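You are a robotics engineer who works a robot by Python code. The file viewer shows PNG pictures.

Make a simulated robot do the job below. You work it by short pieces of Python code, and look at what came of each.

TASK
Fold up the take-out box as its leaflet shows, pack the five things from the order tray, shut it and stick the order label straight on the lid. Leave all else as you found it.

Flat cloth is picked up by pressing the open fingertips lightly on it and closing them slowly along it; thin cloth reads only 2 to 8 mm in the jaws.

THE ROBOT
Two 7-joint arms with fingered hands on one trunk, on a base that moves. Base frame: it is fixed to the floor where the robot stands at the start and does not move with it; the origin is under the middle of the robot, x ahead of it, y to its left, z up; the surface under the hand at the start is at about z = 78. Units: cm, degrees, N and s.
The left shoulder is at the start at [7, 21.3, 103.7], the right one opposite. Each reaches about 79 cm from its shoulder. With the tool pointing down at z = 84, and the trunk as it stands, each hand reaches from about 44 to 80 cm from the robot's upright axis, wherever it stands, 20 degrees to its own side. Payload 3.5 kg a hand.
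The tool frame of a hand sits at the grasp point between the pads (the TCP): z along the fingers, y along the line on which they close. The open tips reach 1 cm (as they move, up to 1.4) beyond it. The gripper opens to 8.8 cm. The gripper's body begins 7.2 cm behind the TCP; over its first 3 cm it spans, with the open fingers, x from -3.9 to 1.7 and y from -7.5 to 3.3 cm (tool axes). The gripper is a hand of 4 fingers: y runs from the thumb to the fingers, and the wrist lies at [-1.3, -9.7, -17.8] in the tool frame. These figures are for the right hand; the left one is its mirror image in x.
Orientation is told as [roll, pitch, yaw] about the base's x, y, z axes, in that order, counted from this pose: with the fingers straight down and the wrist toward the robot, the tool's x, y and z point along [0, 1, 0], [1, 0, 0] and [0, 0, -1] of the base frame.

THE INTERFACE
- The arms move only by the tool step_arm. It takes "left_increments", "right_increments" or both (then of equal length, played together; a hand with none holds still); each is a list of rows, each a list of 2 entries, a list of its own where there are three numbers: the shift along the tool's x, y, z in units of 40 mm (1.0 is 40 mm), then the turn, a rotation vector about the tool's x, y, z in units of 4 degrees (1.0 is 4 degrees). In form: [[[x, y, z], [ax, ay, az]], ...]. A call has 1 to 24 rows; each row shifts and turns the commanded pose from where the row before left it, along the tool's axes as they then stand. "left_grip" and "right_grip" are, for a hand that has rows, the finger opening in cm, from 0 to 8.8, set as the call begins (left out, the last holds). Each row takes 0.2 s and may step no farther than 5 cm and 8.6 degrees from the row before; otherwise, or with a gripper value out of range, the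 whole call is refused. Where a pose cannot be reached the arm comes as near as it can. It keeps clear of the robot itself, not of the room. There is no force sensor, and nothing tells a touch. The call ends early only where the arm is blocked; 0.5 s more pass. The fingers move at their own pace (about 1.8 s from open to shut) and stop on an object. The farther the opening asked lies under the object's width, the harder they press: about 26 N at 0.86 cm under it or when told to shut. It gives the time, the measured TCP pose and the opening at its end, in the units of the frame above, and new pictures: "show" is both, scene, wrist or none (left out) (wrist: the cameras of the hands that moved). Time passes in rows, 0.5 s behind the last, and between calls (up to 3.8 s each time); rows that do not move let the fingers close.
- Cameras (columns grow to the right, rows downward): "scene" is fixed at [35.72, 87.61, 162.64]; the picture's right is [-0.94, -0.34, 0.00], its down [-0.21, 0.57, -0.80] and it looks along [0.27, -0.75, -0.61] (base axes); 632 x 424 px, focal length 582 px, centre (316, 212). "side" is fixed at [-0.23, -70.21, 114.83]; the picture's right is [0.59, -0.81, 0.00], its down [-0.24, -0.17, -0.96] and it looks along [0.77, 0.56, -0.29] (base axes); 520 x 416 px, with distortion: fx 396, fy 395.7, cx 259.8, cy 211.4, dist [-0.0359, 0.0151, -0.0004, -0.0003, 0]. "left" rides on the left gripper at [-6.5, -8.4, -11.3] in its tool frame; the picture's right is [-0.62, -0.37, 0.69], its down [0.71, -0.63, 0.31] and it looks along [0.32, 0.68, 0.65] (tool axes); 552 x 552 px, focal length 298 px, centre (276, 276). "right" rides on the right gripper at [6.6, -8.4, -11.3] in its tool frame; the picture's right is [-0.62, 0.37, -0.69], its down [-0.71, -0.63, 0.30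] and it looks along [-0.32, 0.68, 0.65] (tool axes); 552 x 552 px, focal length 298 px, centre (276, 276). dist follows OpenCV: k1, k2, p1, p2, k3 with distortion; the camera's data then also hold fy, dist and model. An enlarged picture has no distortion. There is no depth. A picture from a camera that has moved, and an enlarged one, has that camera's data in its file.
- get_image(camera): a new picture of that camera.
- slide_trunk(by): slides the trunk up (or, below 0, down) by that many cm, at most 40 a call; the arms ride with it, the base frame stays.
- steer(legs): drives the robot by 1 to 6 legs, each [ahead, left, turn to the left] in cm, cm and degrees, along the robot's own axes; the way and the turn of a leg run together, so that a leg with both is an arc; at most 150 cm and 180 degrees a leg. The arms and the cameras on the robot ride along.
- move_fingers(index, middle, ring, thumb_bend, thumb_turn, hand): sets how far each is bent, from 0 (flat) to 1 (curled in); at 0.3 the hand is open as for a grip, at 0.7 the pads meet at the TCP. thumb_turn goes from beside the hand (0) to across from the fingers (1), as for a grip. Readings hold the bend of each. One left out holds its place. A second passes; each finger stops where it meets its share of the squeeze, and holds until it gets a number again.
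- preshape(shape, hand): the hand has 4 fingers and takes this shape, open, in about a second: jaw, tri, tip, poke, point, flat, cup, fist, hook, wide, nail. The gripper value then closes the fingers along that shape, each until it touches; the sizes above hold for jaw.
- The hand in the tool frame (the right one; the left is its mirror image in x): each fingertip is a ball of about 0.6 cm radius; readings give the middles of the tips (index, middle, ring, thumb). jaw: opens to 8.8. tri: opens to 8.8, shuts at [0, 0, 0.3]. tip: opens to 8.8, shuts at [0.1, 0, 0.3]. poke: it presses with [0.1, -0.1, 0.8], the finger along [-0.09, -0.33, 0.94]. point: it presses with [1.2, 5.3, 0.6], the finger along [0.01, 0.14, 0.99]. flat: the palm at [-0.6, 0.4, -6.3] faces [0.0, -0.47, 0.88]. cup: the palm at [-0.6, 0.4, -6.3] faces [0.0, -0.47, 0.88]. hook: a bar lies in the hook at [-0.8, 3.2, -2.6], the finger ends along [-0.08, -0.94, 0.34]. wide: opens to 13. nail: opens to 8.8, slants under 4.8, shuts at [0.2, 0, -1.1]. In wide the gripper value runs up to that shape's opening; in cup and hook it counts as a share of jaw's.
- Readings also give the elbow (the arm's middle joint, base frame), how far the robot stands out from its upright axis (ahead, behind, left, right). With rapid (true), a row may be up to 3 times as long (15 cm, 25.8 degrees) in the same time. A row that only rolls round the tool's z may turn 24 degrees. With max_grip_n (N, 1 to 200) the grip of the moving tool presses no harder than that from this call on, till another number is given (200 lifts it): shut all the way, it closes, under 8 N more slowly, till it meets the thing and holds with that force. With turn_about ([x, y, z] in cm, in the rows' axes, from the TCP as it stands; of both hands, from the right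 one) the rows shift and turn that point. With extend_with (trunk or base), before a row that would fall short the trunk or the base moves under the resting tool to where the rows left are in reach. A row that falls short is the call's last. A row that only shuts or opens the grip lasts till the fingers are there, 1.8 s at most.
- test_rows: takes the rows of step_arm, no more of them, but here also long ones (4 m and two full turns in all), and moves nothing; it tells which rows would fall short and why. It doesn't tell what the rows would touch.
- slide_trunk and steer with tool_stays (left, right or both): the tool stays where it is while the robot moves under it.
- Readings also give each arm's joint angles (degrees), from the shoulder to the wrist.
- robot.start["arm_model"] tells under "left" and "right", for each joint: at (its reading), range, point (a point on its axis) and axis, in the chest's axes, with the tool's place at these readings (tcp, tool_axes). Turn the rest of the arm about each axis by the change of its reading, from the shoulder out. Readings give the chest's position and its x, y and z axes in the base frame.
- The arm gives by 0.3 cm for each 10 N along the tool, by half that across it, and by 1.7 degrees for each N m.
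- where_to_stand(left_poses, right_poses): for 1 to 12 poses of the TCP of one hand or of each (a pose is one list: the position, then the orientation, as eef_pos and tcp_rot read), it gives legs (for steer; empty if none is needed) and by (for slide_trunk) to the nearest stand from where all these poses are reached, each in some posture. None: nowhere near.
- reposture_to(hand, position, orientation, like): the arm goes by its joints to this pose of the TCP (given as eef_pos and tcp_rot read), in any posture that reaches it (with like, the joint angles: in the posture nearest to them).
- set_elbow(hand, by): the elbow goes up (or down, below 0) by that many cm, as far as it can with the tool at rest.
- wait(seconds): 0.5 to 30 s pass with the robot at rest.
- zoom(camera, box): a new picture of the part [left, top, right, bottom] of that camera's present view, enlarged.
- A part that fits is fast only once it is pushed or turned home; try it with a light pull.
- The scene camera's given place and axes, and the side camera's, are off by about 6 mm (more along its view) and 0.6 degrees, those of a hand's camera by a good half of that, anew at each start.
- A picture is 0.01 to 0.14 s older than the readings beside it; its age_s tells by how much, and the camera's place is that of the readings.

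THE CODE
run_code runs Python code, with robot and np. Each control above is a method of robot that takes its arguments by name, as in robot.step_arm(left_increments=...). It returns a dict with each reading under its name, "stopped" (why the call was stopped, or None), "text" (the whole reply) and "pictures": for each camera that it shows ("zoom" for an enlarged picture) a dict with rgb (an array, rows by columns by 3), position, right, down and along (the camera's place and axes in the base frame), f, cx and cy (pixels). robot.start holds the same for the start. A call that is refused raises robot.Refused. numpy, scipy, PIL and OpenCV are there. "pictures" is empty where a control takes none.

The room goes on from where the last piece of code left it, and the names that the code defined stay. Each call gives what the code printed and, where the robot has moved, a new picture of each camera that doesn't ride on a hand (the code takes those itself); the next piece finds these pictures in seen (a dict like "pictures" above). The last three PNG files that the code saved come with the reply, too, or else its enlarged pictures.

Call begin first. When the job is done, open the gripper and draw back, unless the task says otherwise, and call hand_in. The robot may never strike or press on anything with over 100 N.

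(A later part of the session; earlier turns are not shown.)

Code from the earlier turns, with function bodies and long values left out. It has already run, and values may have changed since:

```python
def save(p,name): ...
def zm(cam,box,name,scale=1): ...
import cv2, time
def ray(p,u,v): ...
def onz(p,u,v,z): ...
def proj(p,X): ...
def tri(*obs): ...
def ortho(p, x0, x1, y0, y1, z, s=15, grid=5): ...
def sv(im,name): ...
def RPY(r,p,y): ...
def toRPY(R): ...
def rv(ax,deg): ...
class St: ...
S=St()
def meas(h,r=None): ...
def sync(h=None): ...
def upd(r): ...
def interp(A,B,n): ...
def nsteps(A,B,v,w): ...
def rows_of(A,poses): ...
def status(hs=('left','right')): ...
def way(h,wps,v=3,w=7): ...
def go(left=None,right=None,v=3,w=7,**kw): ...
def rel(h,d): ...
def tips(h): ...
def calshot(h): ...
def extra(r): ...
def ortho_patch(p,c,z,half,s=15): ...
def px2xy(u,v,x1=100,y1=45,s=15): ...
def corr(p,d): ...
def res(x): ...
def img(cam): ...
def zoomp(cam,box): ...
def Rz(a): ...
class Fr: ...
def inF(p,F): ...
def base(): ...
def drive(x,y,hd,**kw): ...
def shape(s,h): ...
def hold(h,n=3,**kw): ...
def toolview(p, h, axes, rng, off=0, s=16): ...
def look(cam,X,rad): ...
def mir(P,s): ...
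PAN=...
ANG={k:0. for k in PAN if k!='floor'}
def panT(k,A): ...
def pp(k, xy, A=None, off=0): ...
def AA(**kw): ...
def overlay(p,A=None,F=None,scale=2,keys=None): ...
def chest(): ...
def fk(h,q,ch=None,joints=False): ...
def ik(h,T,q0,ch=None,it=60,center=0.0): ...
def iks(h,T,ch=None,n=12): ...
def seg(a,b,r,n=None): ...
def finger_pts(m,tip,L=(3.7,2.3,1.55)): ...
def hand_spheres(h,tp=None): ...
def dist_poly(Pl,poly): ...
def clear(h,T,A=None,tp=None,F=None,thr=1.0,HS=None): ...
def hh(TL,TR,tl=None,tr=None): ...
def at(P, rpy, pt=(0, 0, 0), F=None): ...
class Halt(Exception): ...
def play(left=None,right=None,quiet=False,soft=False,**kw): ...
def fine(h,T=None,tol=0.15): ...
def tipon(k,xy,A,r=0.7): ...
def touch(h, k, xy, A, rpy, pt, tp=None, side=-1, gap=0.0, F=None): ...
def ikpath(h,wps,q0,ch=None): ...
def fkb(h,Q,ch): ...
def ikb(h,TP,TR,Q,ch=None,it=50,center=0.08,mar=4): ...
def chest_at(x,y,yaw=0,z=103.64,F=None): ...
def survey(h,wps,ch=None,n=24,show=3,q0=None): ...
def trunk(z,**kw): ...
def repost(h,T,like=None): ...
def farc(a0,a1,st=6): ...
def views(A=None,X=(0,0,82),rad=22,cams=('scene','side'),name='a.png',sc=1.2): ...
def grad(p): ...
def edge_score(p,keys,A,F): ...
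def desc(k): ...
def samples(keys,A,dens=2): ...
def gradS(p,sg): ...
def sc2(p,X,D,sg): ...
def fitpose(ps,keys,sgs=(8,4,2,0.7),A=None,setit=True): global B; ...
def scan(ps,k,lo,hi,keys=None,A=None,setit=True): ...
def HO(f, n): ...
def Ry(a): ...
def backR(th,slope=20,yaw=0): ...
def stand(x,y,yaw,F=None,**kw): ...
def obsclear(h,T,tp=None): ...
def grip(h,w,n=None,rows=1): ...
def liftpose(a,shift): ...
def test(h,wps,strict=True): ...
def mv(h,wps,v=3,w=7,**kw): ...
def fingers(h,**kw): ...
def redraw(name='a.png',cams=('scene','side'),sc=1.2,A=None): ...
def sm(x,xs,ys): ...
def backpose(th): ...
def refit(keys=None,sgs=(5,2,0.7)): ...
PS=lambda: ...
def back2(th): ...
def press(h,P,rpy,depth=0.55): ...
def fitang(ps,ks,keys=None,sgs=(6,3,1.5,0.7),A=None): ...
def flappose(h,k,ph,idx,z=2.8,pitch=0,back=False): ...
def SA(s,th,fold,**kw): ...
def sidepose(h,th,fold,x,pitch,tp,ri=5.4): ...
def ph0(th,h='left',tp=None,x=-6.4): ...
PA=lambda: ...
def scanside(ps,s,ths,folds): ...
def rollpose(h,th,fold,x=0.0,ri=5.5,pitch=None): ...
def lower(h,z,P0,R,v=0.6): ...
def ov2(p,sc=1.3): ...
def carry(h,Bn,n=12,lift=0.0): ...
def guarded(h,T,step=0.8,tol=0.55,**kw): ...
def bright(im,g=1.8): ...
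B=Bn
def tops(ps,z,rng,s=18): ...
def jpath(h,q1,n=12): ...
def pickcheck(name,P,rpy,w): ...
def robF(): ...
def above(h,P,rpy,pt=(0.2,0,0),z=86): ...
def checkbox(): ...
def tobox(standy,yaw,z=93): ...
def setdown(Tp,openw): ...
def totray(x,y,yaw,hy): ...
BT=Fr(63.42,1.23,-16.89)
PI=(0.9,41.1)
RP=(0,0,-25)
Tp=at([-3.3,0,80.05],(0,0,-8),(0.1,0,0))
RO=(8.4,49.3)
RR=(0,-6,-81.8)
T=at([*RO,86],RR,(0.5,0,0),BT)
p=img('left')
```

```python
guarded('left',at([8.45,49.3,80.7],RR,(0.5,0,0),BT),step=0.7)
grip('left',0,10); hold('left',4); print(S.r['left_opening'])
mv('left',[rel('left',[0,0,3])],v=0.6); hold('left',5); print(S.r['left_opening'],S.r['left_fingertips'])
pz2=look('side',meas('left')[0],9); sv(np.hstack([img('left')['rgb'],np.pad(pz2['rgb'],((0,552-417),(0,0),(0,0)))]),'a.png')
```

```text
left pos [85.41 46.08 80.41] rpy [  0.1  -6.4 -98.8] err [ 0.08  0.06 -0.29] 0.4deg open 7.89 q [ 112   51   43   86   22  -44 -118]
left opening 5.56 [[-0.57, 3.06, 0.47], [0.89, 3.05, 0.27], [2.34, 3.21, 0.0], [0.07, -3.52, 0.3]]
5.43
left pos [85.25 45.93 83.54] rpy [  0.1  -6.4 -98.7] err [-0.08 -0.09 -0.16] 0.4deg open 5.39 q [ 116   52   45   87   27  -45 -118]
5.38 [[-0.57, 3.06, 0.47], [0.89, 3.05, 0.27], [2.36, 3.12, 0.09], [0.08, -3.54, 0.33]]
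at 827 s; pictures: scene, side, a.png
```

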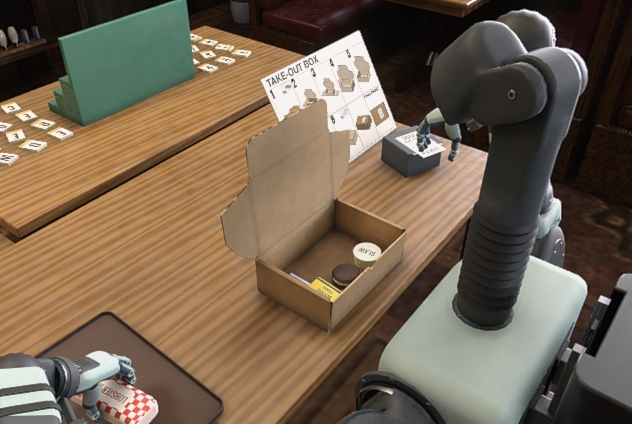

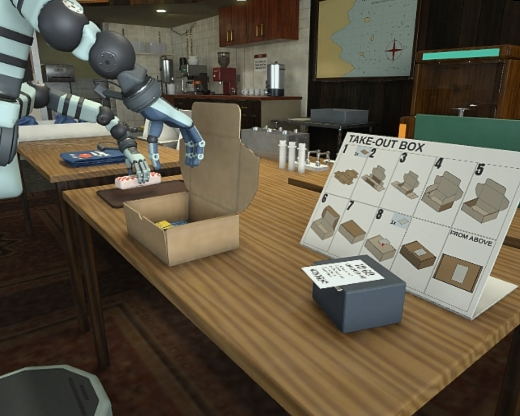

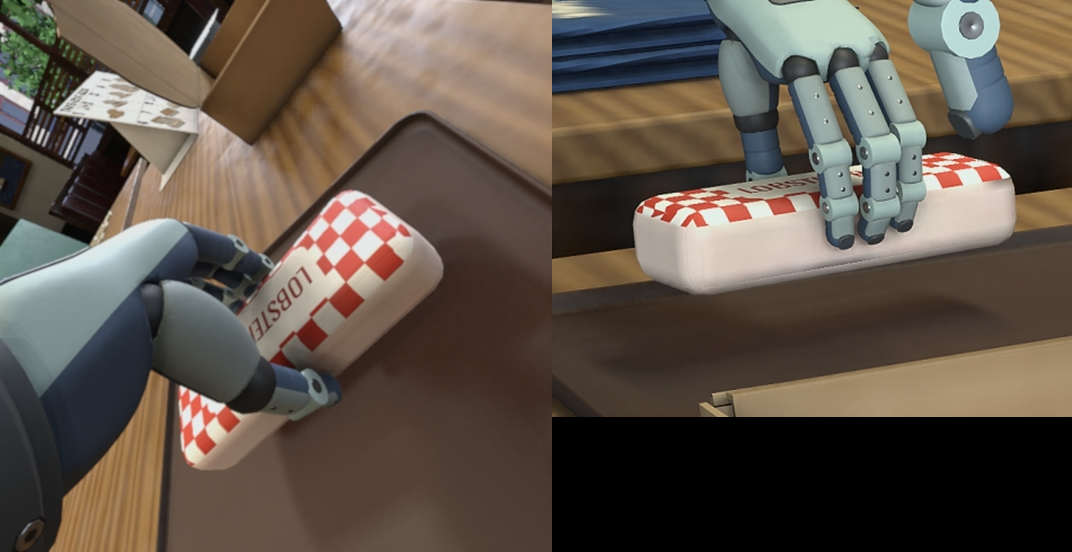

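```python
mv('left',[rel('left',[0,0,10])],v=2,quiet=True)
mv('left',[(robF().w([44,16,94]),B.R@RPY(0,-6,-5))],v=2,w=4)
stand(-48,-12,0); print(B.l(meas('left')[0]),S.r['left_opening']); checkbox()
Tp=at([3.8,-3.1,80.55],(0,-6,0),(0.5,-0.2,0)); print({k:v for k,v in clear('left',Tp,thr=1.2).items() if k[1] not in('floor','table')})
mv('left',[(Tp[0]+[0,0,10.5],Tp[1])],v=2); fine('left')
guarded('left',(Tp[0]+[0,0,4.5],Tp[1]),step=1.2); fine('left')
p=img('left'); ps=look('scene',B.w([0,0,82]),16)
sv(np.hstack([p['rgb'],np.pad(ps['rgb'],((0,128),(0,0),(0,0))),np.pad(ortho(inF(p,B),-11,11,-14,8,86.2,s=24,grid=2),((0,552-528),(0,0),(0,0)))]),'a.png')
```

```text
left pos [76.07 40.51 93.84] rpy [ -0.3  -6.1 -22.7] err [ 0.06 -0.02 -0.16] 0.3deg open 5.41 q [142  42  56 139  62  16  -4]
base [ 14.06   4.75 -17.6 ] None []
[-4.25  4.53 93.85] 5.31
pose shift [-0.02 -0.03] yaw -0.14 -> [63.62  1.19] -17.75 score 838
{('index', 'back'): 0.59, ('middle', 'back'): 0.29, ('ring', 'back'): 0.42}
left pos [66.4  -3.39 90.88] rpy [  0.1  -5.8 -18.2] err [ 0.07  0.07 -0.19] 0.5deg open 5.25 q [130  19  57 114  59  16   2]
left pos [66.4  -3.41 85.21] rpy [  0.1  -6.3 -17.2] err [0.07 0.05 0.14] 0.6deg open 5.51 q [122  16  54 114  57  25   4]
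at 843 s; pictures: scene, side, a.png
```

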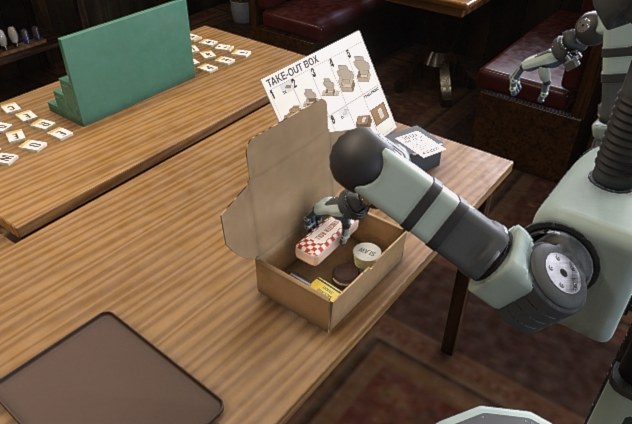

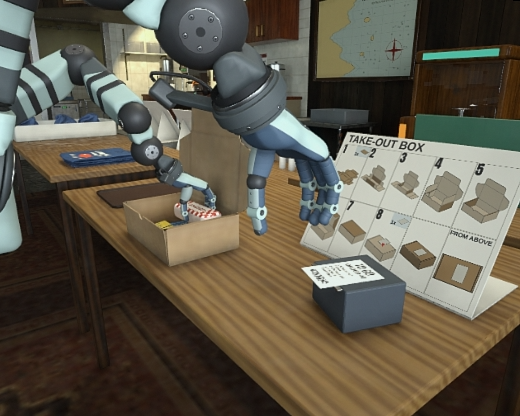

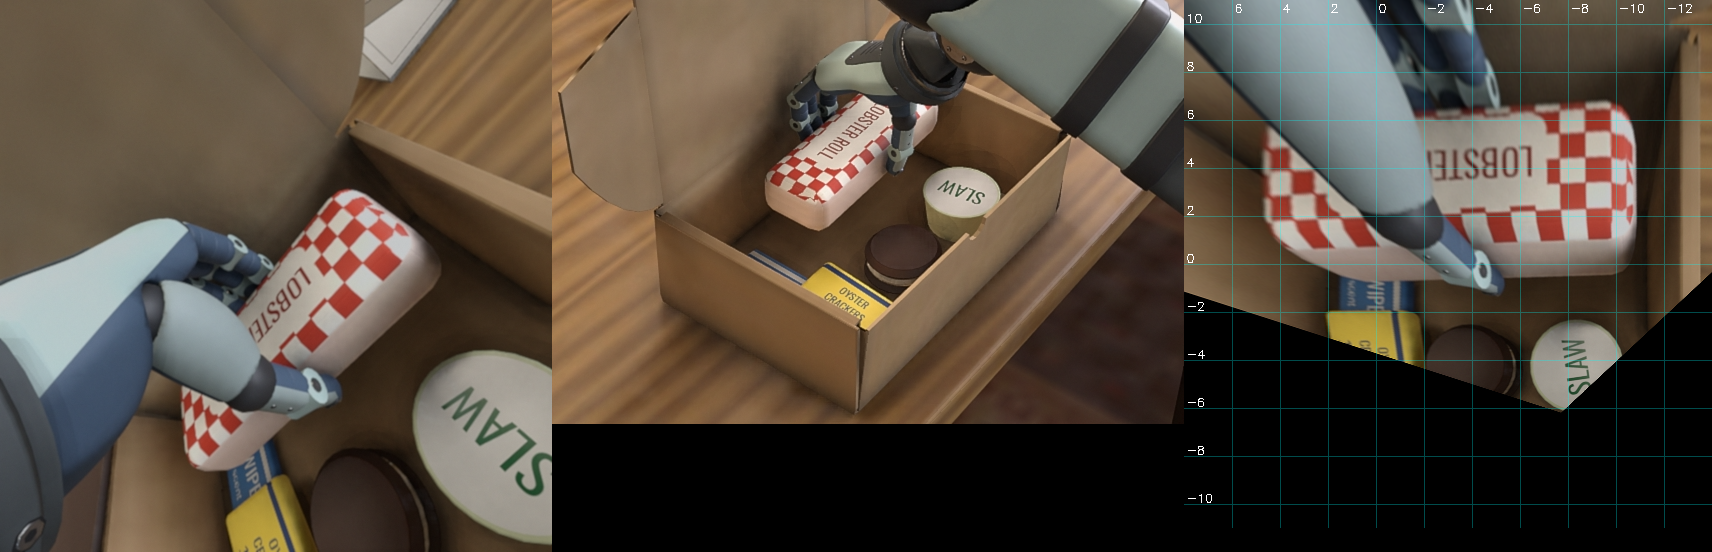

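```python
print(Tp[0], S.cmd['left'][0])
guarded('left',(Tp[0]+[0,0,0.8],Tp[1]),step=1.2); fine('left'); guarded('left',Tp,step=0.4)
status()
grip('left',6.3,10); hold('left',3)
status()
```

```text
[66.33 -3.46 80.57] [66.33 -3.46 85.07]
left pos [66.23 -3.5  81.43] rpy [ -0.1  -5.7 -17.7] err [-0.1  -0.04  0.06] 0.3deg open 5.34 q [117  15  51 113  54  30   3]
left pos [66.26 -3.46 80.73] rpy [ -0.1  -5.8 -17.7] err [-0.07 -0.    0.16] 0.2deg open 5.34 q [116  15  50 112  53  31   3]
left pos [66.26 -3.46 80.73] rpy [ -0.1  -5.8 -17.7] err [-0.07 -0.    0.16] 0.2deg open 5.34 q [116  15  50 112  53  31   3]
right pos [ 32.75 -49.81 101.92] rpy [  0.   -0.1 -17.6] err [-0.01 -0.12 -0.02] 0.0deg open 5.01 q [164   4 -75 119 -57 -24 -36]
left opening 6.38 [[-0.48, 3.58, 0.34], [0.92, 3.7, 0.34], [2.24, 3.68, 0.01], [0.0, -3.85, 0.24]]
left pos [66.12 -3.51 80.69] rpy [ -0.1  -5.7 -17.7] err [-0.21 -0.05  0.12] 0.3deg open 6.34 q [116  15  50 112  53  31   3]
right pos [ 32.74 -49.81 101.92] rpy [  0.   -0.1 -17.6] err [-0.02 -0.12 -0.02] 0.0deg open 5.01 q [164   4 -75 119 -57 -24 -36]
at 849 s; pictures: scene, side
```

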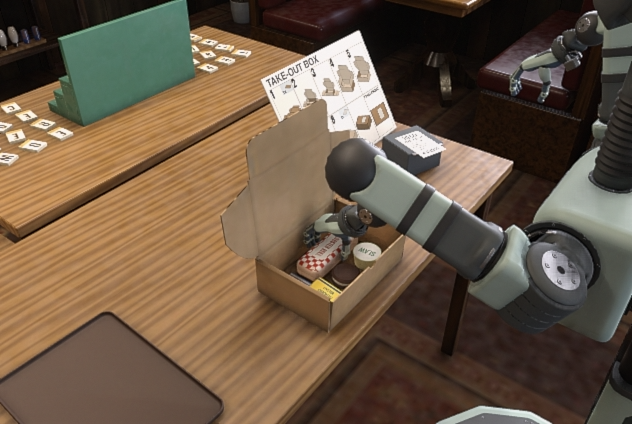

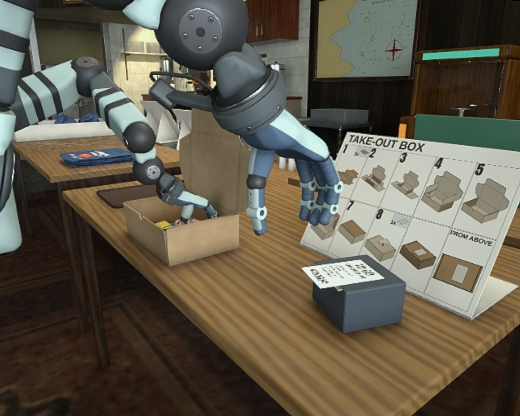

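```python
import inspect
T=S.cmd['left']
mv('left',[(T[0]+[0,0,4],T[1])],v=1.0)
mv('left',[(T[0]+[0,0,13.5],T[1])],v=2.0)
p=img('left'); sv(p['rgb'],'l.png')
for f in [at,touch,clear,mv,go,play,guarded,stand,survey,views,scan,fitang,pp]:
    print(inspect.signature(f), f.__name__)
```

```text
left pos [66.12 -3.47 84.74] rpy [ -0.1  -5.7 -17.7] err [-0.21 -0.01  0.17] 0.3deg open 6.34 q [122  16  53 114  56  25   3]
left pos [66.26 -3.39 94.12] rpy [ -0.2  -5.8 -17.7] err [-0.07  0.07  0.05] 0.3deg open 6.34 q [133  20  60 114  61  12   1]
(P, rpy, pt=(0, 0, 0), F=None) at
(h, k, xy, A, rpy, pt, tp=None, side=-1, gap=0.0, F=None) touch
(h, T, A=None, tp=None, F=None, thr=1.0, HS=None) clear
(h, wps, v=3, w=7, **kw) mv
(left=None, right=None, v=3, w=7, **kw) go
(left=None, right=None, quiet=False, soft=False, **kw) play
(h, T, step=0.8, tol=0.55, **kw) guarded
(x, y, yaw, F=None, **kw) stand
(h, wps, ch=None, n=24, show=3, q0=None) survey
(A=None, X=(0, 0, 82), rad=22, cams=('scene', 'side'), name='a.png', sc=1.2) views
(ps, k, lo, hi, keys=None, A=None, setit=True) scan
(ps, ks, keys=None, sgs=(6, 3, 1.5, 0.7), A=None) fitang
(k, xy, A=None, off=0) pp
at 851 s; pictures: scene, side, l.png
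```

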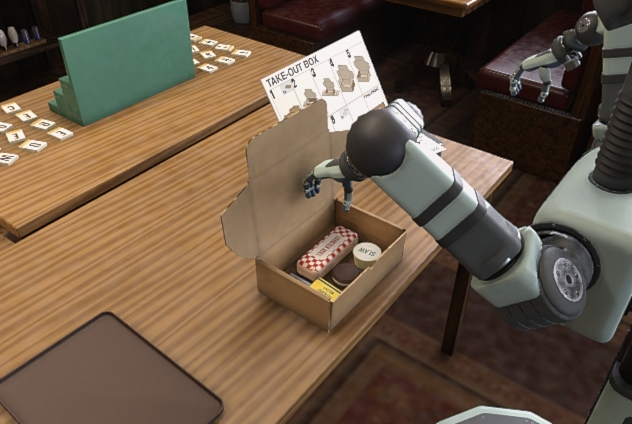

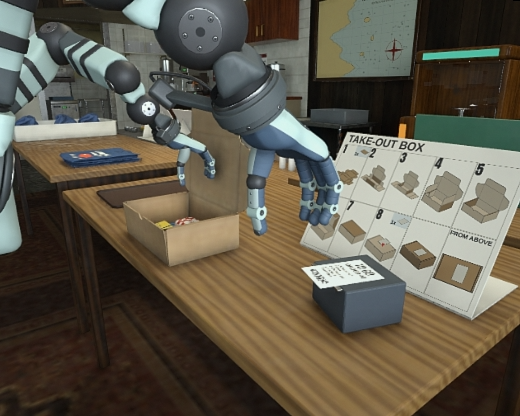

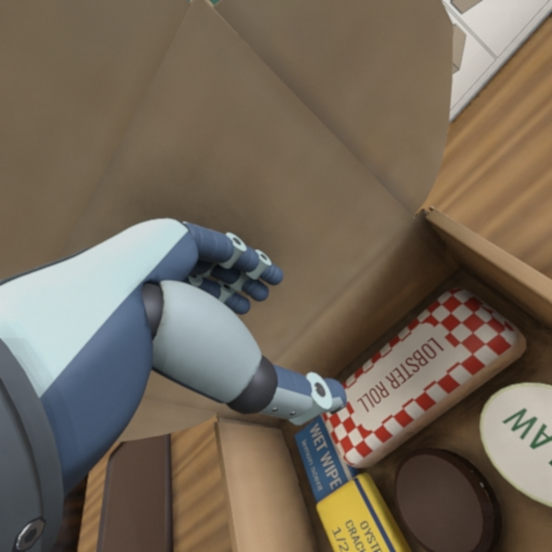

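```python
T=S.cmd['left']
mv('left',[at([-8,6,100],(0,-6,0))],v=3)
mv('left',[at([-14,26,102],(0,-6,0))],v=4)
print(ANG)
for k,v in PAN.items(): print(k,v)
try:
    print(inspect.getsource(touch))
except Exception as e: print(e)
views(None,(0,0,92),rad=28)
```

```text
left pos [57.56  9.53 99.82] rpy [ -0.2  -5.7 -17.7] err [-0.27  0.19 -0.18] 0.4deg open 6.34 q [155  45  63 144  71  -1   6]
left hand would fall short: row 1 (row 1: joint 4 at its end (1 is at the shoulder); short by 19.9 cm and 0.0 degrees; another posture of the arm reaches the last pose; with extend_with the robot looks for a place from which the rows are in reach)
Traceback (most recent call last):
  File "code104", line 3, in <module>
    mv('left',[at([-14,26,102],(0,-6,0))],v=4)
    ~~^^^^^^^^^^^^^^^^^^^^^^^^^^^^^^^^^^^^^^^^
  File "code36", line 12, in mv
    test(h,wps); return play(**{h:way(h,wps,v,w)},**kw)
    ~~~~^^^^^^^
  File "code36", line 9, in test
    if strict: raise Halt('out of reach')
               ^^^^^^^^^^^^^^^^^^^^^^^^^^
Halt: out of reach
at 854 s; pictures: scene, side
```

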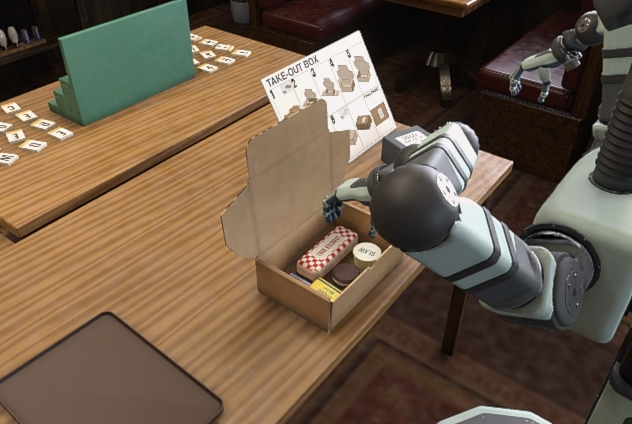

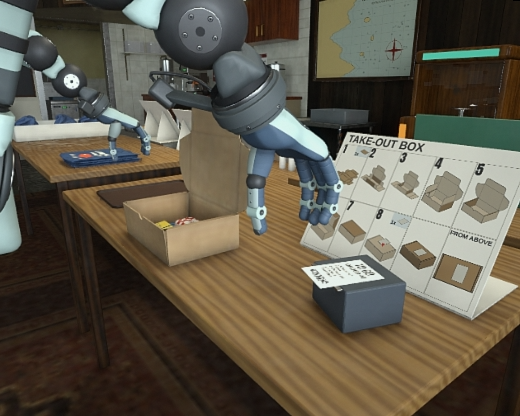

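```python
stand(-60,0,0)
print(ANG)
for k in ['back','lid','tuck','wL','wR','front','oL','tL','iL']: print(k,PAN[k])
views(None,(0,0,92),rad=28)
status()
```

```text
base [  6.53  19.3  -17.5 ] None []
{'front': np.float64(87.5), 'back': np.float64(86.0), 'lid': -0.4, 'tuck': 0.0, 'fL': np.float64(81.0), 'bL': np.float64(96.0), 'wL': 0, 'oL': 90, 'tL': 90.0, 'iL': 90.0, 'fR': np.float64(89.0), 'bR': np.float64(83.5), 'wR': 0.0, 'oR': 90, 'tR': 90.0, 'iR': 90.0}
back ('floor', (9.05, 0), (0, -1), [(9.05, -13.1), (17.2, -13.1), (17.2, 13.1), (9.05, 13.1)])
lid ('back', (17.2, 0), (0, -1), [(17.2, -12.2), (34.55, -12.2), (34.55, 12.2), (17.2, 12.2)])
tuck ('lid', (34.55, 0), (0, -1), [(34.55, -11.8), (40.5, -11.8), (41.8, -11.2), (42.35, -10), (42.35, 10), (41.8, 11.2), (40.5, 11.8), (34.55, 11.8)])
wL ('lid', (0, 12.2), (1, 0), [(17.4, 12.2), (17.8, 14), (19.4, 16), (21.8, 17.8), (24.9, 19.6), (31.3, 19.6), (33.95, 12.2)])
wR ('lid', (0, -12.2), (-1, 0), [(17.4, -12.2), (17.8, -14), (19.4, -16), (21.8, -17.8), (24.9, -19.6), (31.3, -19.6), (33.95, -12.2)])
front ('floor', (-9.05, 0), (0, 1), [(-9.05, -13.1), (-9.05, 13.1), (-17.3, 13.1), (-17.3, -13.1)])
oL ('floor', (0, 13.35), (1, 0), [(-9.05, 13.35), (9.05, 13.35), (9.05, 21.7), (-9.05, 21.7)])
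tL ('oL', (0, 21.7), (1, 0), [(-8.7, 21.7), (8.7, 21.7), (8.7, 22.37), (-8.7, 22.37)])
iL ('tL', (0, 22.37), (1, 0), [(-8.65, 22.37), (8.65, 22.37), (8.3, 30.42), (6.4, 30.42), (6.3, 30.8), (3.2, 30.8), (3.1, 30.42), (-3.1, 30.42), (-3.2, 30.8), (-6.3, 30.8), (-6.4, 30.42), (-8.3, 30.42)])
left pos [49.93 24.03 99.9 ] rpy [ -0.1  -5.9 -17.7] err [0. 0. 0.] 0.0deg open 6.34 q [155  45  64 144  71  -1   6]
right pos [ 25.2  -34.99 102.06] rpy [ -0.1  -0.2 -17.6] err [0. 0. 0.] 0.0deg open 5.01 q [164   4 -75 119 -57 -24 -35]
at 856 s; pictures: scene, side, a.png
```

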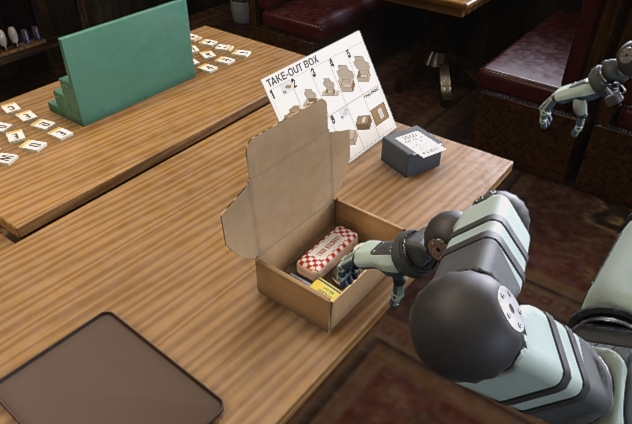

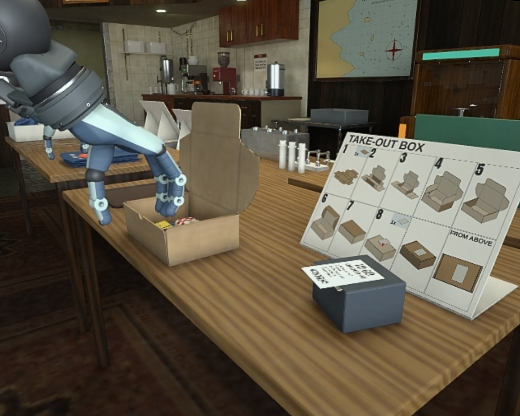

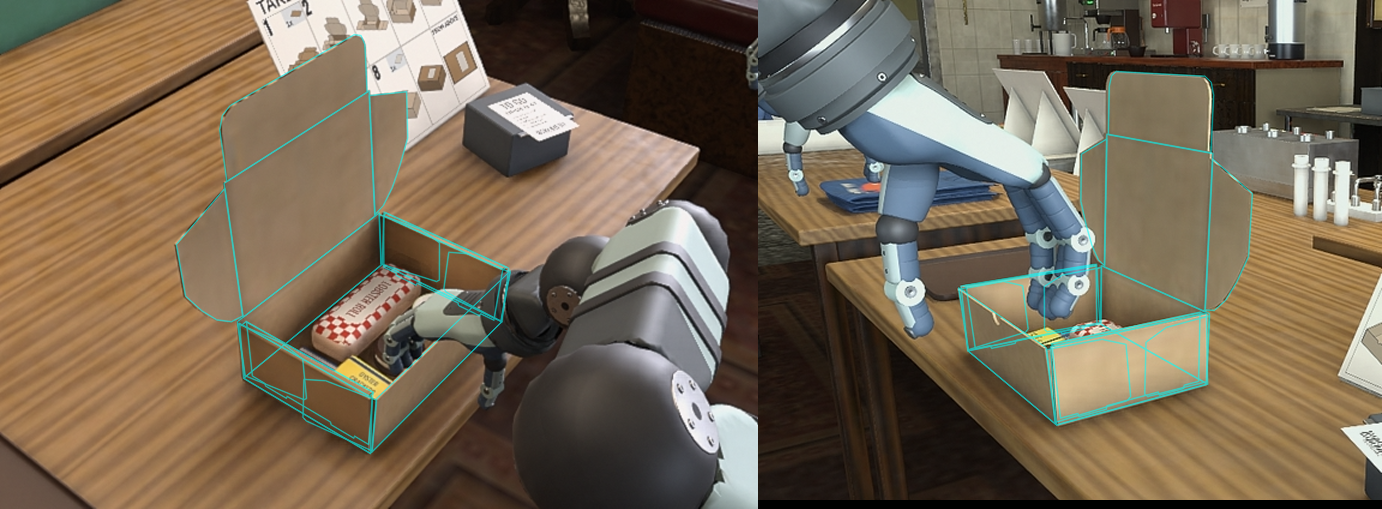

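```python
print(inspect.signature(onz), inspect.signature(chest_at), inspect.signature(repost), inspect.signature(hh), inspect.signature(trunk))
ps=S.p_side
for uv in [(302,245),(470,318)]:
    print('leaflet corner', B.l(onz(ps,uv,77.8)).round(1))
print(pp('wL',(27,17)),pp('wL',(27,17),None,1.0), pp('wL',(27,17),AA(wL=90)))
def wingT(h,a,r=4.8,hgt=10.5,tilt=30,lag=0,off=0,back=0,A=None):
    s=1 if h=='left' else -1; k='wL' if s>0 else 'wR'
    A0=dict(ANG if A is None else A)
    A1=dict(A0); A1[k]=a
    A2=dict(A0); A2[k]=a-lag
    xy=(17.2+hgt,s*(12.2+r))
    P=pp(k,xy,A1,-off)
    Q=pp(k,xy,A2); d=pp(k,(xy[0],xy[1]+s),A2)-Q; u=pp(k,(xy[0]+1,xy[1]),A2)-Q; n=pp(k,xy,A2,-1)-Q
    t=np.radians(tilt); z=-d*np.cos(t)-u*np.sin(t); y=n; x=np.cross(y,z)
    R=np.c_[x,y,z]
    return at(P-back*z,R)
T=wingT('left',0); print(B.l(T[0]), (Rz(17.7)@T[1]).round(2))
for tilt in (15,35,55):
  for st,zc in (((-48,0,0),106.6),((-54,0,0),106.6),((-50,0,0),116)):
    wps=[wingT('left',0,tilt=tilt,back=5)]+[wingT('left',a,tilt=tilt) for a in (0,35,70)]+[wingT('left',123,tilt=tilt,lag=70)]
    print('tilt',tilt,st,zc); survey('left',wps,chest_at(*st,zc),show=2)
```

```text
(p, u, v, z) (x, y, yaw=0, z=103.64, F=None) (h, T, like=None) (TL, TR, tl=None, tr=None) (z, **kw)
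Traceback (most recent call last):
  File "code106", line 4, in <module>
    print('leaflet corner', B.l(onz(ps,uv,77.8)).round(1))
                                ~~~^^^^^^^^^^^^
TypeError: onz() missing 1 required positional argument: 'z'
at 856 s; pictures: none, as the robot has not moved
```

```python
for uv in [(302,245),(470,318)]:
    print('leaflet corner', B.l(onz(ps,*uv,77.8)).round(1))
print(pp('wL',(27,17)),pp('wL',(27,17),None,1.0), pp('wL',(27,17),AA(wL=90)))
def wingT(h,a,r=4.8,hgt=10.5,tilt=30,lag=0,off=0,back=0,A=None):
    s=1 if h=='left' else -1; k='wL' if s>0 else 'wR'
    A0=dict(ANG if A is None else A)
    A1=dict(A0); A1[k]=a
    A2=dict(A0); A2[k]=a-lag
    xy=(17.2+hgt,s*(12.2+r))
    P=pp(k,xy,A1,-off)
    Q=pp(k,xy,A2); d=pp(k,(xy[0],xy[1]+s),A2)-Q; u=pp(k,(xy[0]+1,xy[1]),A2)-Q; n=pp(k,xy,A2,-1)-Q
    t=np.radians(tilt); z=-d*np.cos(t)-u*np.sin(t); y=n; x=np.cross(y,z)
    R=np.c_[x,y,z]
    return at(P-back*z,R)
T=wingT('left',0); print(B.l(T[0]), (Rz(17.7)@T[1]).round(2))
for tilt in (15,35,55):
  for st,zc in (((-48,0,0),106.6),((-54,0,0),106.6),((-50,0,0),116)):
    wps=[wingT('left',0,tilt=tilt,back=5)]+[wingT('left',a,tilt=tilt) for a in (0,35,70)]+[wingT('left',123,tilt=tilt,lag=70)]
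    print('tilt',tilt,st,zc); survey('left',wps,chest_at(*st,zc),show=2)
```

```text
leaflet corner [18.5 25.3 77.8]
leaflet corner [ 20.4 -19.9  77.8]
[10.37 17.   96.05] [ 9.37 17.   96.13] [ 5.58 12.2  96.42]
[10.42 17.   96.75] [[-0.07  1.   -0.04]
 [ 0.5  -0.   -0.87]
 [-0.86 -0.08 -0.5 ]]
tilt 15 (-48, 0, 0) 106.6
err 0.0 marg 9 [ 99  67  71  90   4 -30 -10] [ 48  40 129 131  19  86 -19] elbow [-27.  47. 108.] [-22.  38.  92.] 
err 0.0 marg 9 [ 80  67 100  89  19 -29 -19] [ 47  38 132 131  23  86 -17] elbow [-27.  47. 105.] [-22.  38.  91.] 
tilt 15 (-54, 0, 0) 106.6
err 0.0 marg 16 [103  52  55  70 -14 -37   3] [ 64  39 121 117  41  76   7] elbow [-27.  43. 110.] [-24.  38.  97.] 
err 0.0 marg 16 [ 85  55  94  70  19 -36 -20] [ 64  39 120 117  41  76   7] elbow [-28.  44. 105.] [-24.  38.  97.] 
tilt 15 (-50, 0, 0) 116
err 0.0 marg 17 [104  42  16  70 -55 -20  20] [ 95  37  51 121 -18  79   3] elbow [-20.  41. 119.] [-18.  37. 116.] 
err 0.0 marg 16 [ 96  54  46  76 -28 -30   0] [ 91  37  50 120 -38  79 -15] elbow [-24.  44. 116.] [-18.  37. 115.] 
tilt 35 (-48, 0, 0) 106.6
err 0.0 marg 13 [102  62  87  89  38 -22 -26] [140  12  46 125  59  29  88] elbow [-25.  46. 110.] [-21.  25. 128.] 
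err 0.0 marg 12 [140  31  -5  89 -41 -22  18] [149   0  33 125  43  26  93] elbow [-22.  37. 124.] [-24.  20. 131.] 
tilt 35 (-54, 0, 0) 106.6
err 0.0 marg 20 [125  40  26  72 -15 -34   7] [136  11  42 110  50  26  75] elbow [-26.  39. 118.] [-25.  25. 126.] 
err 0.0 marg 15 [ 96  49  96  67  46 -27 -37] [134  14  46 110  54  28  73] elbow [-26.  42. 109.] [-24.  27. 125.] 
tilt 35 (-50, 0, 0) 116
err 0.0 marg 16 [123  33   3  81 -41 -18  11] [127   4  36 118  52  41  91] elbow [-20.  38. 127.] [-18.  22. 132.] 
err 0.0 marg 16 [ 90  59  83  83  26 -22 -31] [127   4  36 118  52  41  91] elbow [-25.  45. 116.] [-18.  22. 132.] 
tilt 55 (-48, 0, 0) 106.6
err 0.0 marg 18 [144  39  27  92  14 -26  -9] [144   7  45 113  58   3  70] elbow [-25.  39. 124.] [-22.  23. 129.] 
err 0.0 marg 13 [119  52  75  88  51 -17 -30] [142   9  49 112  62   5  68] elbow [-23.  43. 116.] [-21.  24. 129.] 
tilt 55 (-54, 0, 0) 106.6
err 0.0 marg 22 [134  29  23  73   1 -34  -2] [139   3  39  97  51  -1  61] elbow [-26.  35. 123.] [-26.  21. 128.] 
err 0.0 marg 13 [112  40  79  65  54 -22 -40] [135   8  48  96  60   3  57] elbow [-24.  38. 115.] [-25.  23. 126.] 
tilt 55 (-50, 0, 0) 116
err 0.0 marg 21 [132  32  15  89  -6 -18  -5] [131   2  38 109  52  15  73] elbow [-22.  37. 131.] [-19.  20. 134.] 
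err 0.0 marg 14 [ 95  52  91  84  50  -7 -40] [127   6  45 108  59  17  70] elbow [-23.  43. 118.] [-18.  23. 132.]
at 856 s; pictures: none, as the robot has not moved
```

```python
ps=img('side')
for uv in [(302,245),(470,318)]:
    print('leaflet corner', B.l(onz(ps,*uv,77.8)).round(1))
for a,lag in ((0,0),(70,0),(100,45),(123,70)):
    print(a,lag,'hand-hand',hh(wingT('left',a,tilt=45,lag=lag),wingT('right',a,tilt=45,lag=lag)))
shape('tri','left'); shape('tri','right')
RL=wingT('left',0,tilt=45)[1]; RR=wingT('right',0,tilt=45)[1]
TL=(B.w([-8,28,103]),RL); TR=(B.w([-8,-28,103]),RR)
print(test('left',[TL],False), test('right',[TR],False))
```

```text
leaflet corner [ 22.7 -20.8  77.8]
leaflet corner [ 23.6 -62.1  77.8]
0 0 hand-hand 31.5
70 0 hand-hand 9.1
100 45 hand-hand 8.1
123 70 hand-hand 5.1
True True
at 859 s; pictures: scene, side
```

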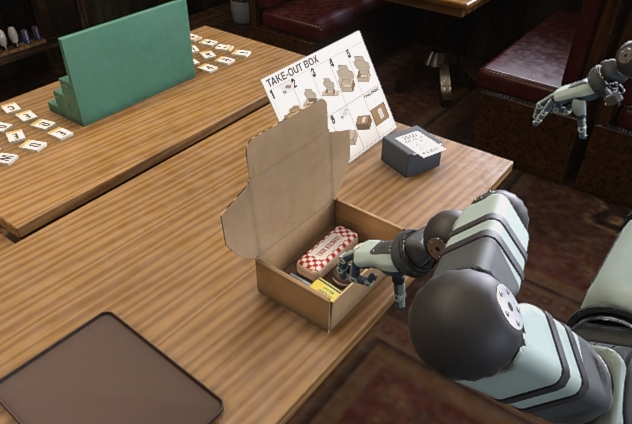

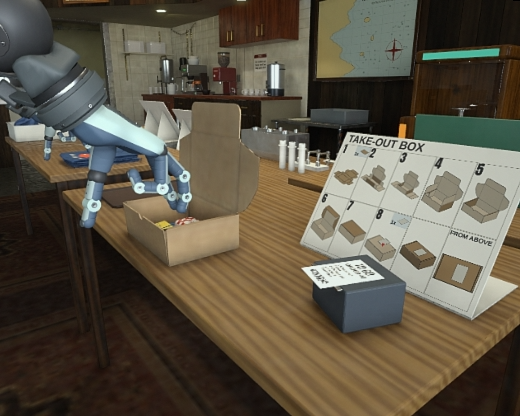

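```python
go(left=[TL],right=[TR],v=3,w=6)
stand(-54,0,0)
grip('left',5.0,15); grip('right',5.0,15)
print(tips('left'),tips('right'))
status()
```

```text
Traceback (most recent call last):
  File "code109", line 1, in <module>
    go(left=[TL],right=[TR],v=3,w=6)
    ~~^^^^^^^^^^^^^^^^^^^^^^^^^^^^^^
  File "code6", line 55, in go
    T={h:(np.array(t[0],float),t[1]) for h,t in (('left',left),('right',right)) if t is not None}
          ~~~~~~~~^^^^^^^^^^^^
ValueError: setting an array element with a sequence. The requested array has an inhomogeneous shape after 2 dimensions. The detected shape was (2, 3) + inhomogeneous part.
at 859 s; pictures: none, as the robot has not moved
```

```python
go(left=TL,right=TR,v=3,w=6)
stand(-54,0,0)
grip('left',5.0,15); grip('right',5.0,15)
print(tips('left'),tips('right'))
status()
```

```text
left pos [ 64.81  30.29 102.51] rpy [-45.2   4.3 -17.8] err [ 0.27 -0.01 -0.49] 0.2deg open 8.29 q [139  71  55  97  45 -30 -30]
right pos [ 47.43 -23.27 102.91] rpy [ 44.8   4.5 -17.8] err [-0.04 -0.23 -0.09] 0.2deg open 8.71 q [150  17 -38  94 -68 -22  22]
base [ 12.43  17.81 -17.7 ] None []
left opening 4.93 [[-0.65, 3.03, 0.38], [0.85, 3.09, 0.3], [2.11, -0.64, -4.71], [-0.04, -3.1, 0.13]]
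right opening 5.09 [[0.69, 3.12, 0.44], [-0.83, 3.07, 0.34], [-2.15, -0.6, -4.68], [-0.02, -3.17, 0.33]]
[[ 72.98  26.88 102.47]
 [ 73.3   27.95 101.46]
 [ 71.32  33.25 104.39]
 [ 67.33  29.33 102.71]] [[ 56.23 -25.22 102.8 ]
 [ 55.76 -26.28 101.81]
 [ 51.1  -29.48 104.72]
 [ 50.05 -23.85 102.87]]
left pos [ 70.31  28.5  102.52] rpy [-45.2   4.6 -17.8] err [ 0.13 -0.09 -0.27] 0.1deg open 4.93 q [139  71  55  97  46 -30 -30]
right pos [ 53.01 -25.03 102.87] rpy [ 44.8   4.5 -17.8] err [-0.01 -0.04 -0.03] 0.1deg open 5.09 q [150  17 -38  94 -68 -22  22]
at 868 s; pictures: scene, side
```

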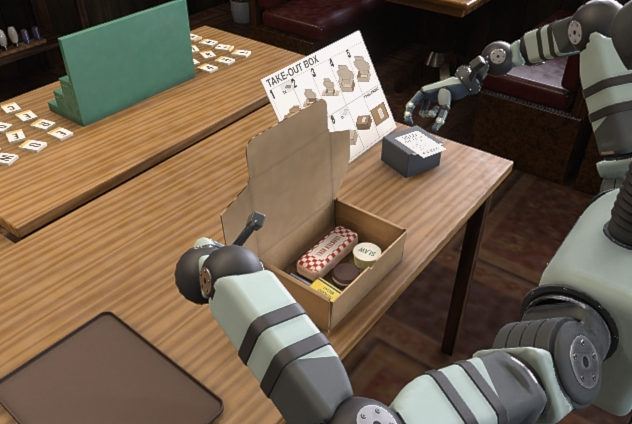

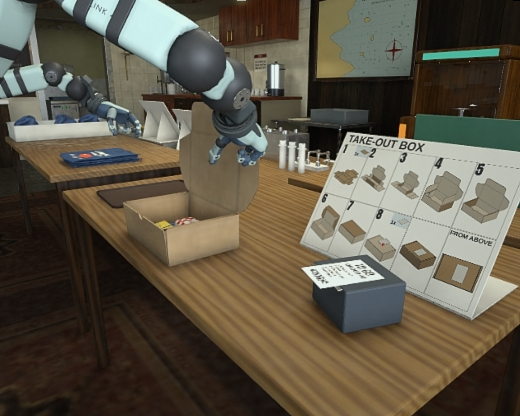

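```python
r=robot.set_elbow(hand='left',by=8); print(r['stopped']); sync()
go(left=wingT('left',0,tilt=45,back=8),right=wingT('right',0,tilt=45,back=8),v=2.5)
status()
print(S.r['text'] if isinstance(S.r,dict) and 'text' in S.r else '')
views(None,(8,0,96),rad=24,cams=('left','right'),name='b.png')
```

```text
None
left pos [ 80.97  19.78 102.99] rpy [-45.    4.4 -17.8] err [0.1  0.32 0.6 ] 0.1deg open 4.93 q [132  37  28  69  -2 -41  -1]
right pos [ 67.04 -23.65 102.45] rpy [ 45.2   4.3 -17.7] err [-0.02  0.05  0.06] 0.2deg open 5.05 q [130  18 -17  60 -58 -26  40]
left pos [ 80.97  19.78 102.99] rpy [-45.    4.4 -17.8] err [0.1  0.32 0.6 ] 0.1deg open 4.93 q [132  37  28  69  -2 -41  -1]
right pos [ 67.04 -23.65 102.45] rpy [ 45.2   4.3 -17.7] err [-0.02  0.05  0.06] 0.2deg open 5.05 q [130  18 -17  60 -58 -26  40]
time_s: 871.5
left_eef_pos: [80.97, 19.78, 102.99]
left_tcp_rot: [-45.0, 4.4, -17.8]
left_opening: 4.93
left_shape: tri
left_bend: [0.47, 0.47, 0.95, 0.48, 1.0]
left_fingertips: [[-0.65, 3.03, 0.38], [0.85, 3.09, 0.3], [2.11, -0.64, -4.71], [-0.04, -3.1, 0.13]]
left_joint angles: [132.3, 37.4, 27.5, 69.3, -1.6, -40.6, -1.0]
left_elbow: [49.04, 45.87, 120.84]
right_eef_pos: [67.04, -23.65, 102.45]
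right_tcp_rot: [45.2, 4.3, -17.7]
right_opening: 5.05
right_shape: tri
right_bend: [0.47, 0.47, 0.95, 0.47, 1.0]
right_fingertips: [[0.69, 3.12, 0.44], [-0.83, 3.07, 0.34], [-2.15, -0.6, -4.68], [-0.02, -3.17, 0.33]]
right_joint angles: [130.1, 18.0, -17.0, 59.9, -58.3, -25.6, 40.4]
right_elbow: [31.49, -21.25, 122.36]
left joints allow a turn about the tool's z of: [60.0, -80.0]
right joints allow a turn about the tool's z of: [80.0, -30.0]
trunk travel left (down, up): [-62.7, 21.3]
robot x, y, heading: [12.43, 17.81, -17.7]
stands out: [70.7, 26.5, 45.5, 45.6]
chest position: [12.63, 17.44, 106.44]
chest axes: [[0.9533, -0.3021, -0.0038], [0.3021, 0.9533, -0.0002], [0.0036, -0.0009, 1.0]]
at 871 s; pictures: scene, side, b.png
```

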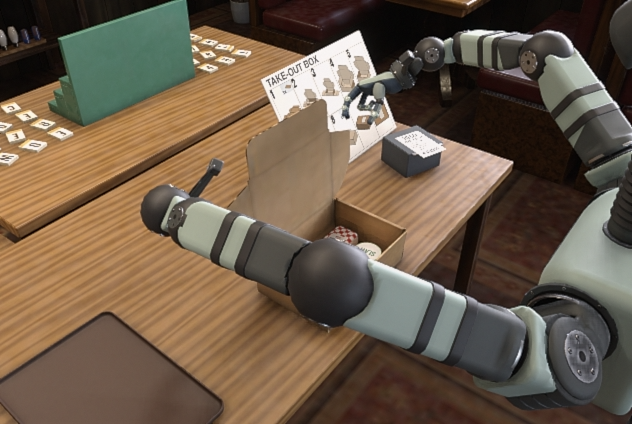

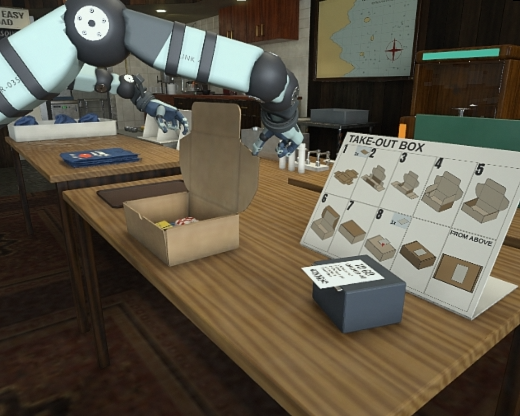

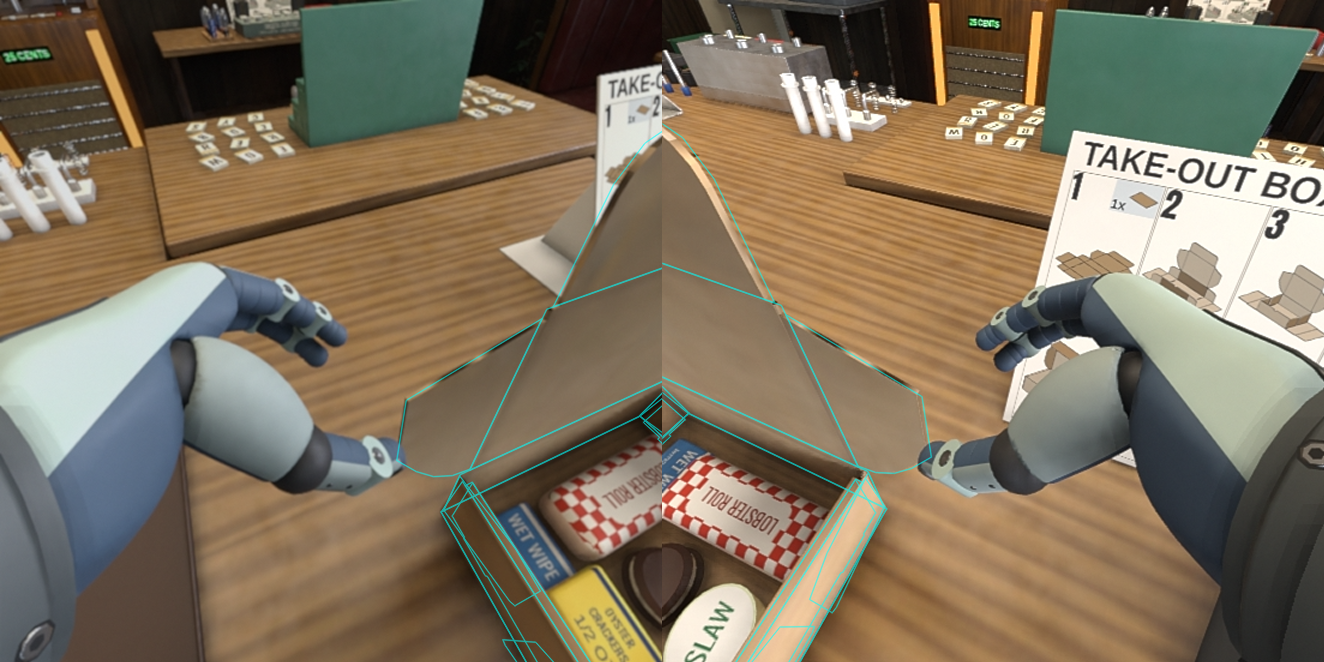

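```python
r=robot.set_elbow(hand='right',by=-2.5); print(r['stopped']); S.r=r if False else S.r
def wpath(h): return [wingT(h,0,tilt=45)]+[wingT(h,a,tilt=45) for a in (18,35,53,70)]+[wingT(h,100,tilt=45,lag=40),wingT(h,123,tilt=45,lag=68)]
print(test('left',wpath('left'),False),test('right',wpath('right'),False))
go(left=wingT('left',0,tilt=45),right=wingT('right',0,tilt=45),v=1.5)
fine('left'); fine('right')
status()
views(None,(8,0,96),rad=24,cams=('left','right'),name='b.png')
```

```text
None
True True
left pos [78.61 14.5  97.07] rpy [-45.    4.3 -17.9] err [-0.12  0.29  0.32] 0.2deg open 4.93 q [128  35  29  79  -3 -27  -1]
right pos [ 68.54 -18.08  97.02] rpy [ 45.2   4.2 -17.7] err [0.17 0.1  0.27] 0.3deg open 5.05 q [124   2 -32  67 -67  -3  46]
left pos [78.66 14.18 96.82] rpy [-44.9   4.3 -17.5] err [-0.07 -0.03  0.07] 0.3deg open 4.93 q [128  35  29  79  -3 -26   0]
right pos [ 68.23 -18.19  96.84] rpy [ 44.6   4.5 -17.8] err [-0.14 -0.01  0.09] 0.4deg open 5.05 q [124   2 -33  68 -67  -3  45]
at 877 s; pictures: scene, side, b.png
```

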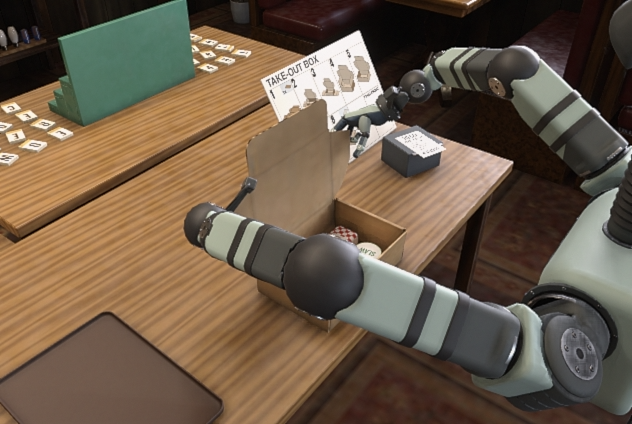

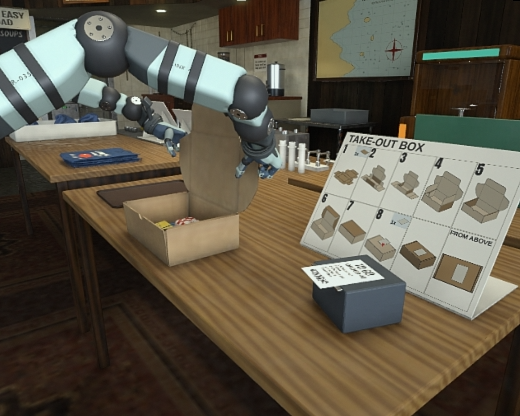

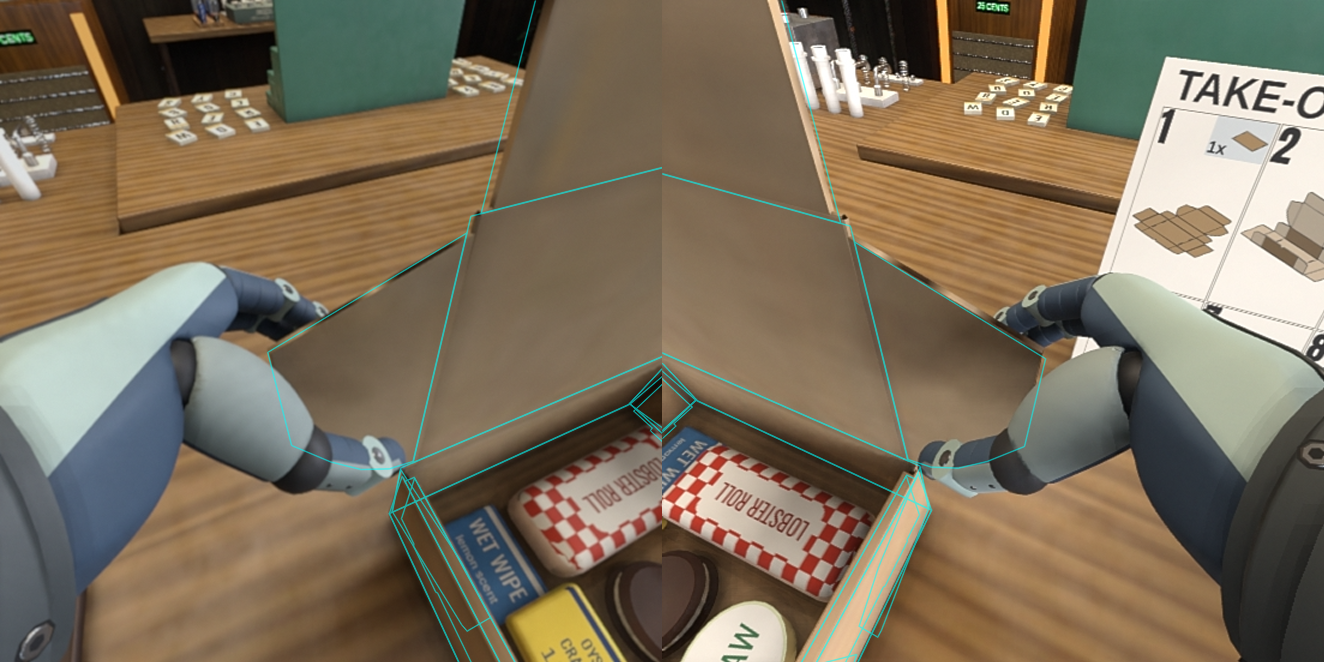

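```python
z=[[[0,0,0],[0,0,0]]]
r=robot.step_arm(left_increments=z*3,right_increments=z*3,left_grip=0,right_grip=0,max_grip_n=15)
print(r['left_opening'],r['right_opening'])
hold('left',4); status()
def wgo(a0,a1,l0=0,l1=0,step=3.5,o0=0,o1=0,**kw):
    n=int(np.ceil(max(abs(a1-a0),abs((a1-l1)-(a0-l0)))/step)); n=max(n,1)
    L=[];R=[]
    for i in range(1,n+1):
        f=i/n; a=a0+(a1-a0)*f; l=l0+(l1-l0)*f; o=o0+(o1-o0)*f
        L.append(wingT('left',a,tilt=45,lag=l,off=o,**kw)); R.append(wingT('right',a,tilt=45,lag=l,off=o,**kw))
    return play(left=L,right=R)
wgo(0,35)
views(AA(wL=35,wR=35),(8,0,96),rad=24,cams=('left','right'),name='b.png')
views(AA(wL=35,wR=35),(0,0,92),rad=26)
```

```text
0.01 0.0
left pos [78.7  14.13 96.68] rpy [-45.    4.4 -17.3] err [-0.03 -0.08 -0.07] 0.4deg open 0.01 q [128  35  29  79  -3 -26   0]
right pos [ 68.15 -18.29  96.9 ] rpy [ 44.6   4.5 -17.8] err [-0.22 -0.11  0.15] 0.4deg open 0.0 q [125   2 -33  69 -67  -3  45]
left pos [76.07 14.67 97.03] rpy [-42.2   3.4  17.9] err [0.22 0.46 0.07] 0.6deg open 0.01 q [142  28  29 106  25  11  33]
right pos [ 65.61 -16.92  97.07] rpy [ 41.9   3.3 -53. ] err [-0.41 -0.41  0.11] 0.7deg open 0.0 q [148  -3  -7 108 -14  10  54]
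at 885 s; pictures: scene, side, b.png, a.png
```

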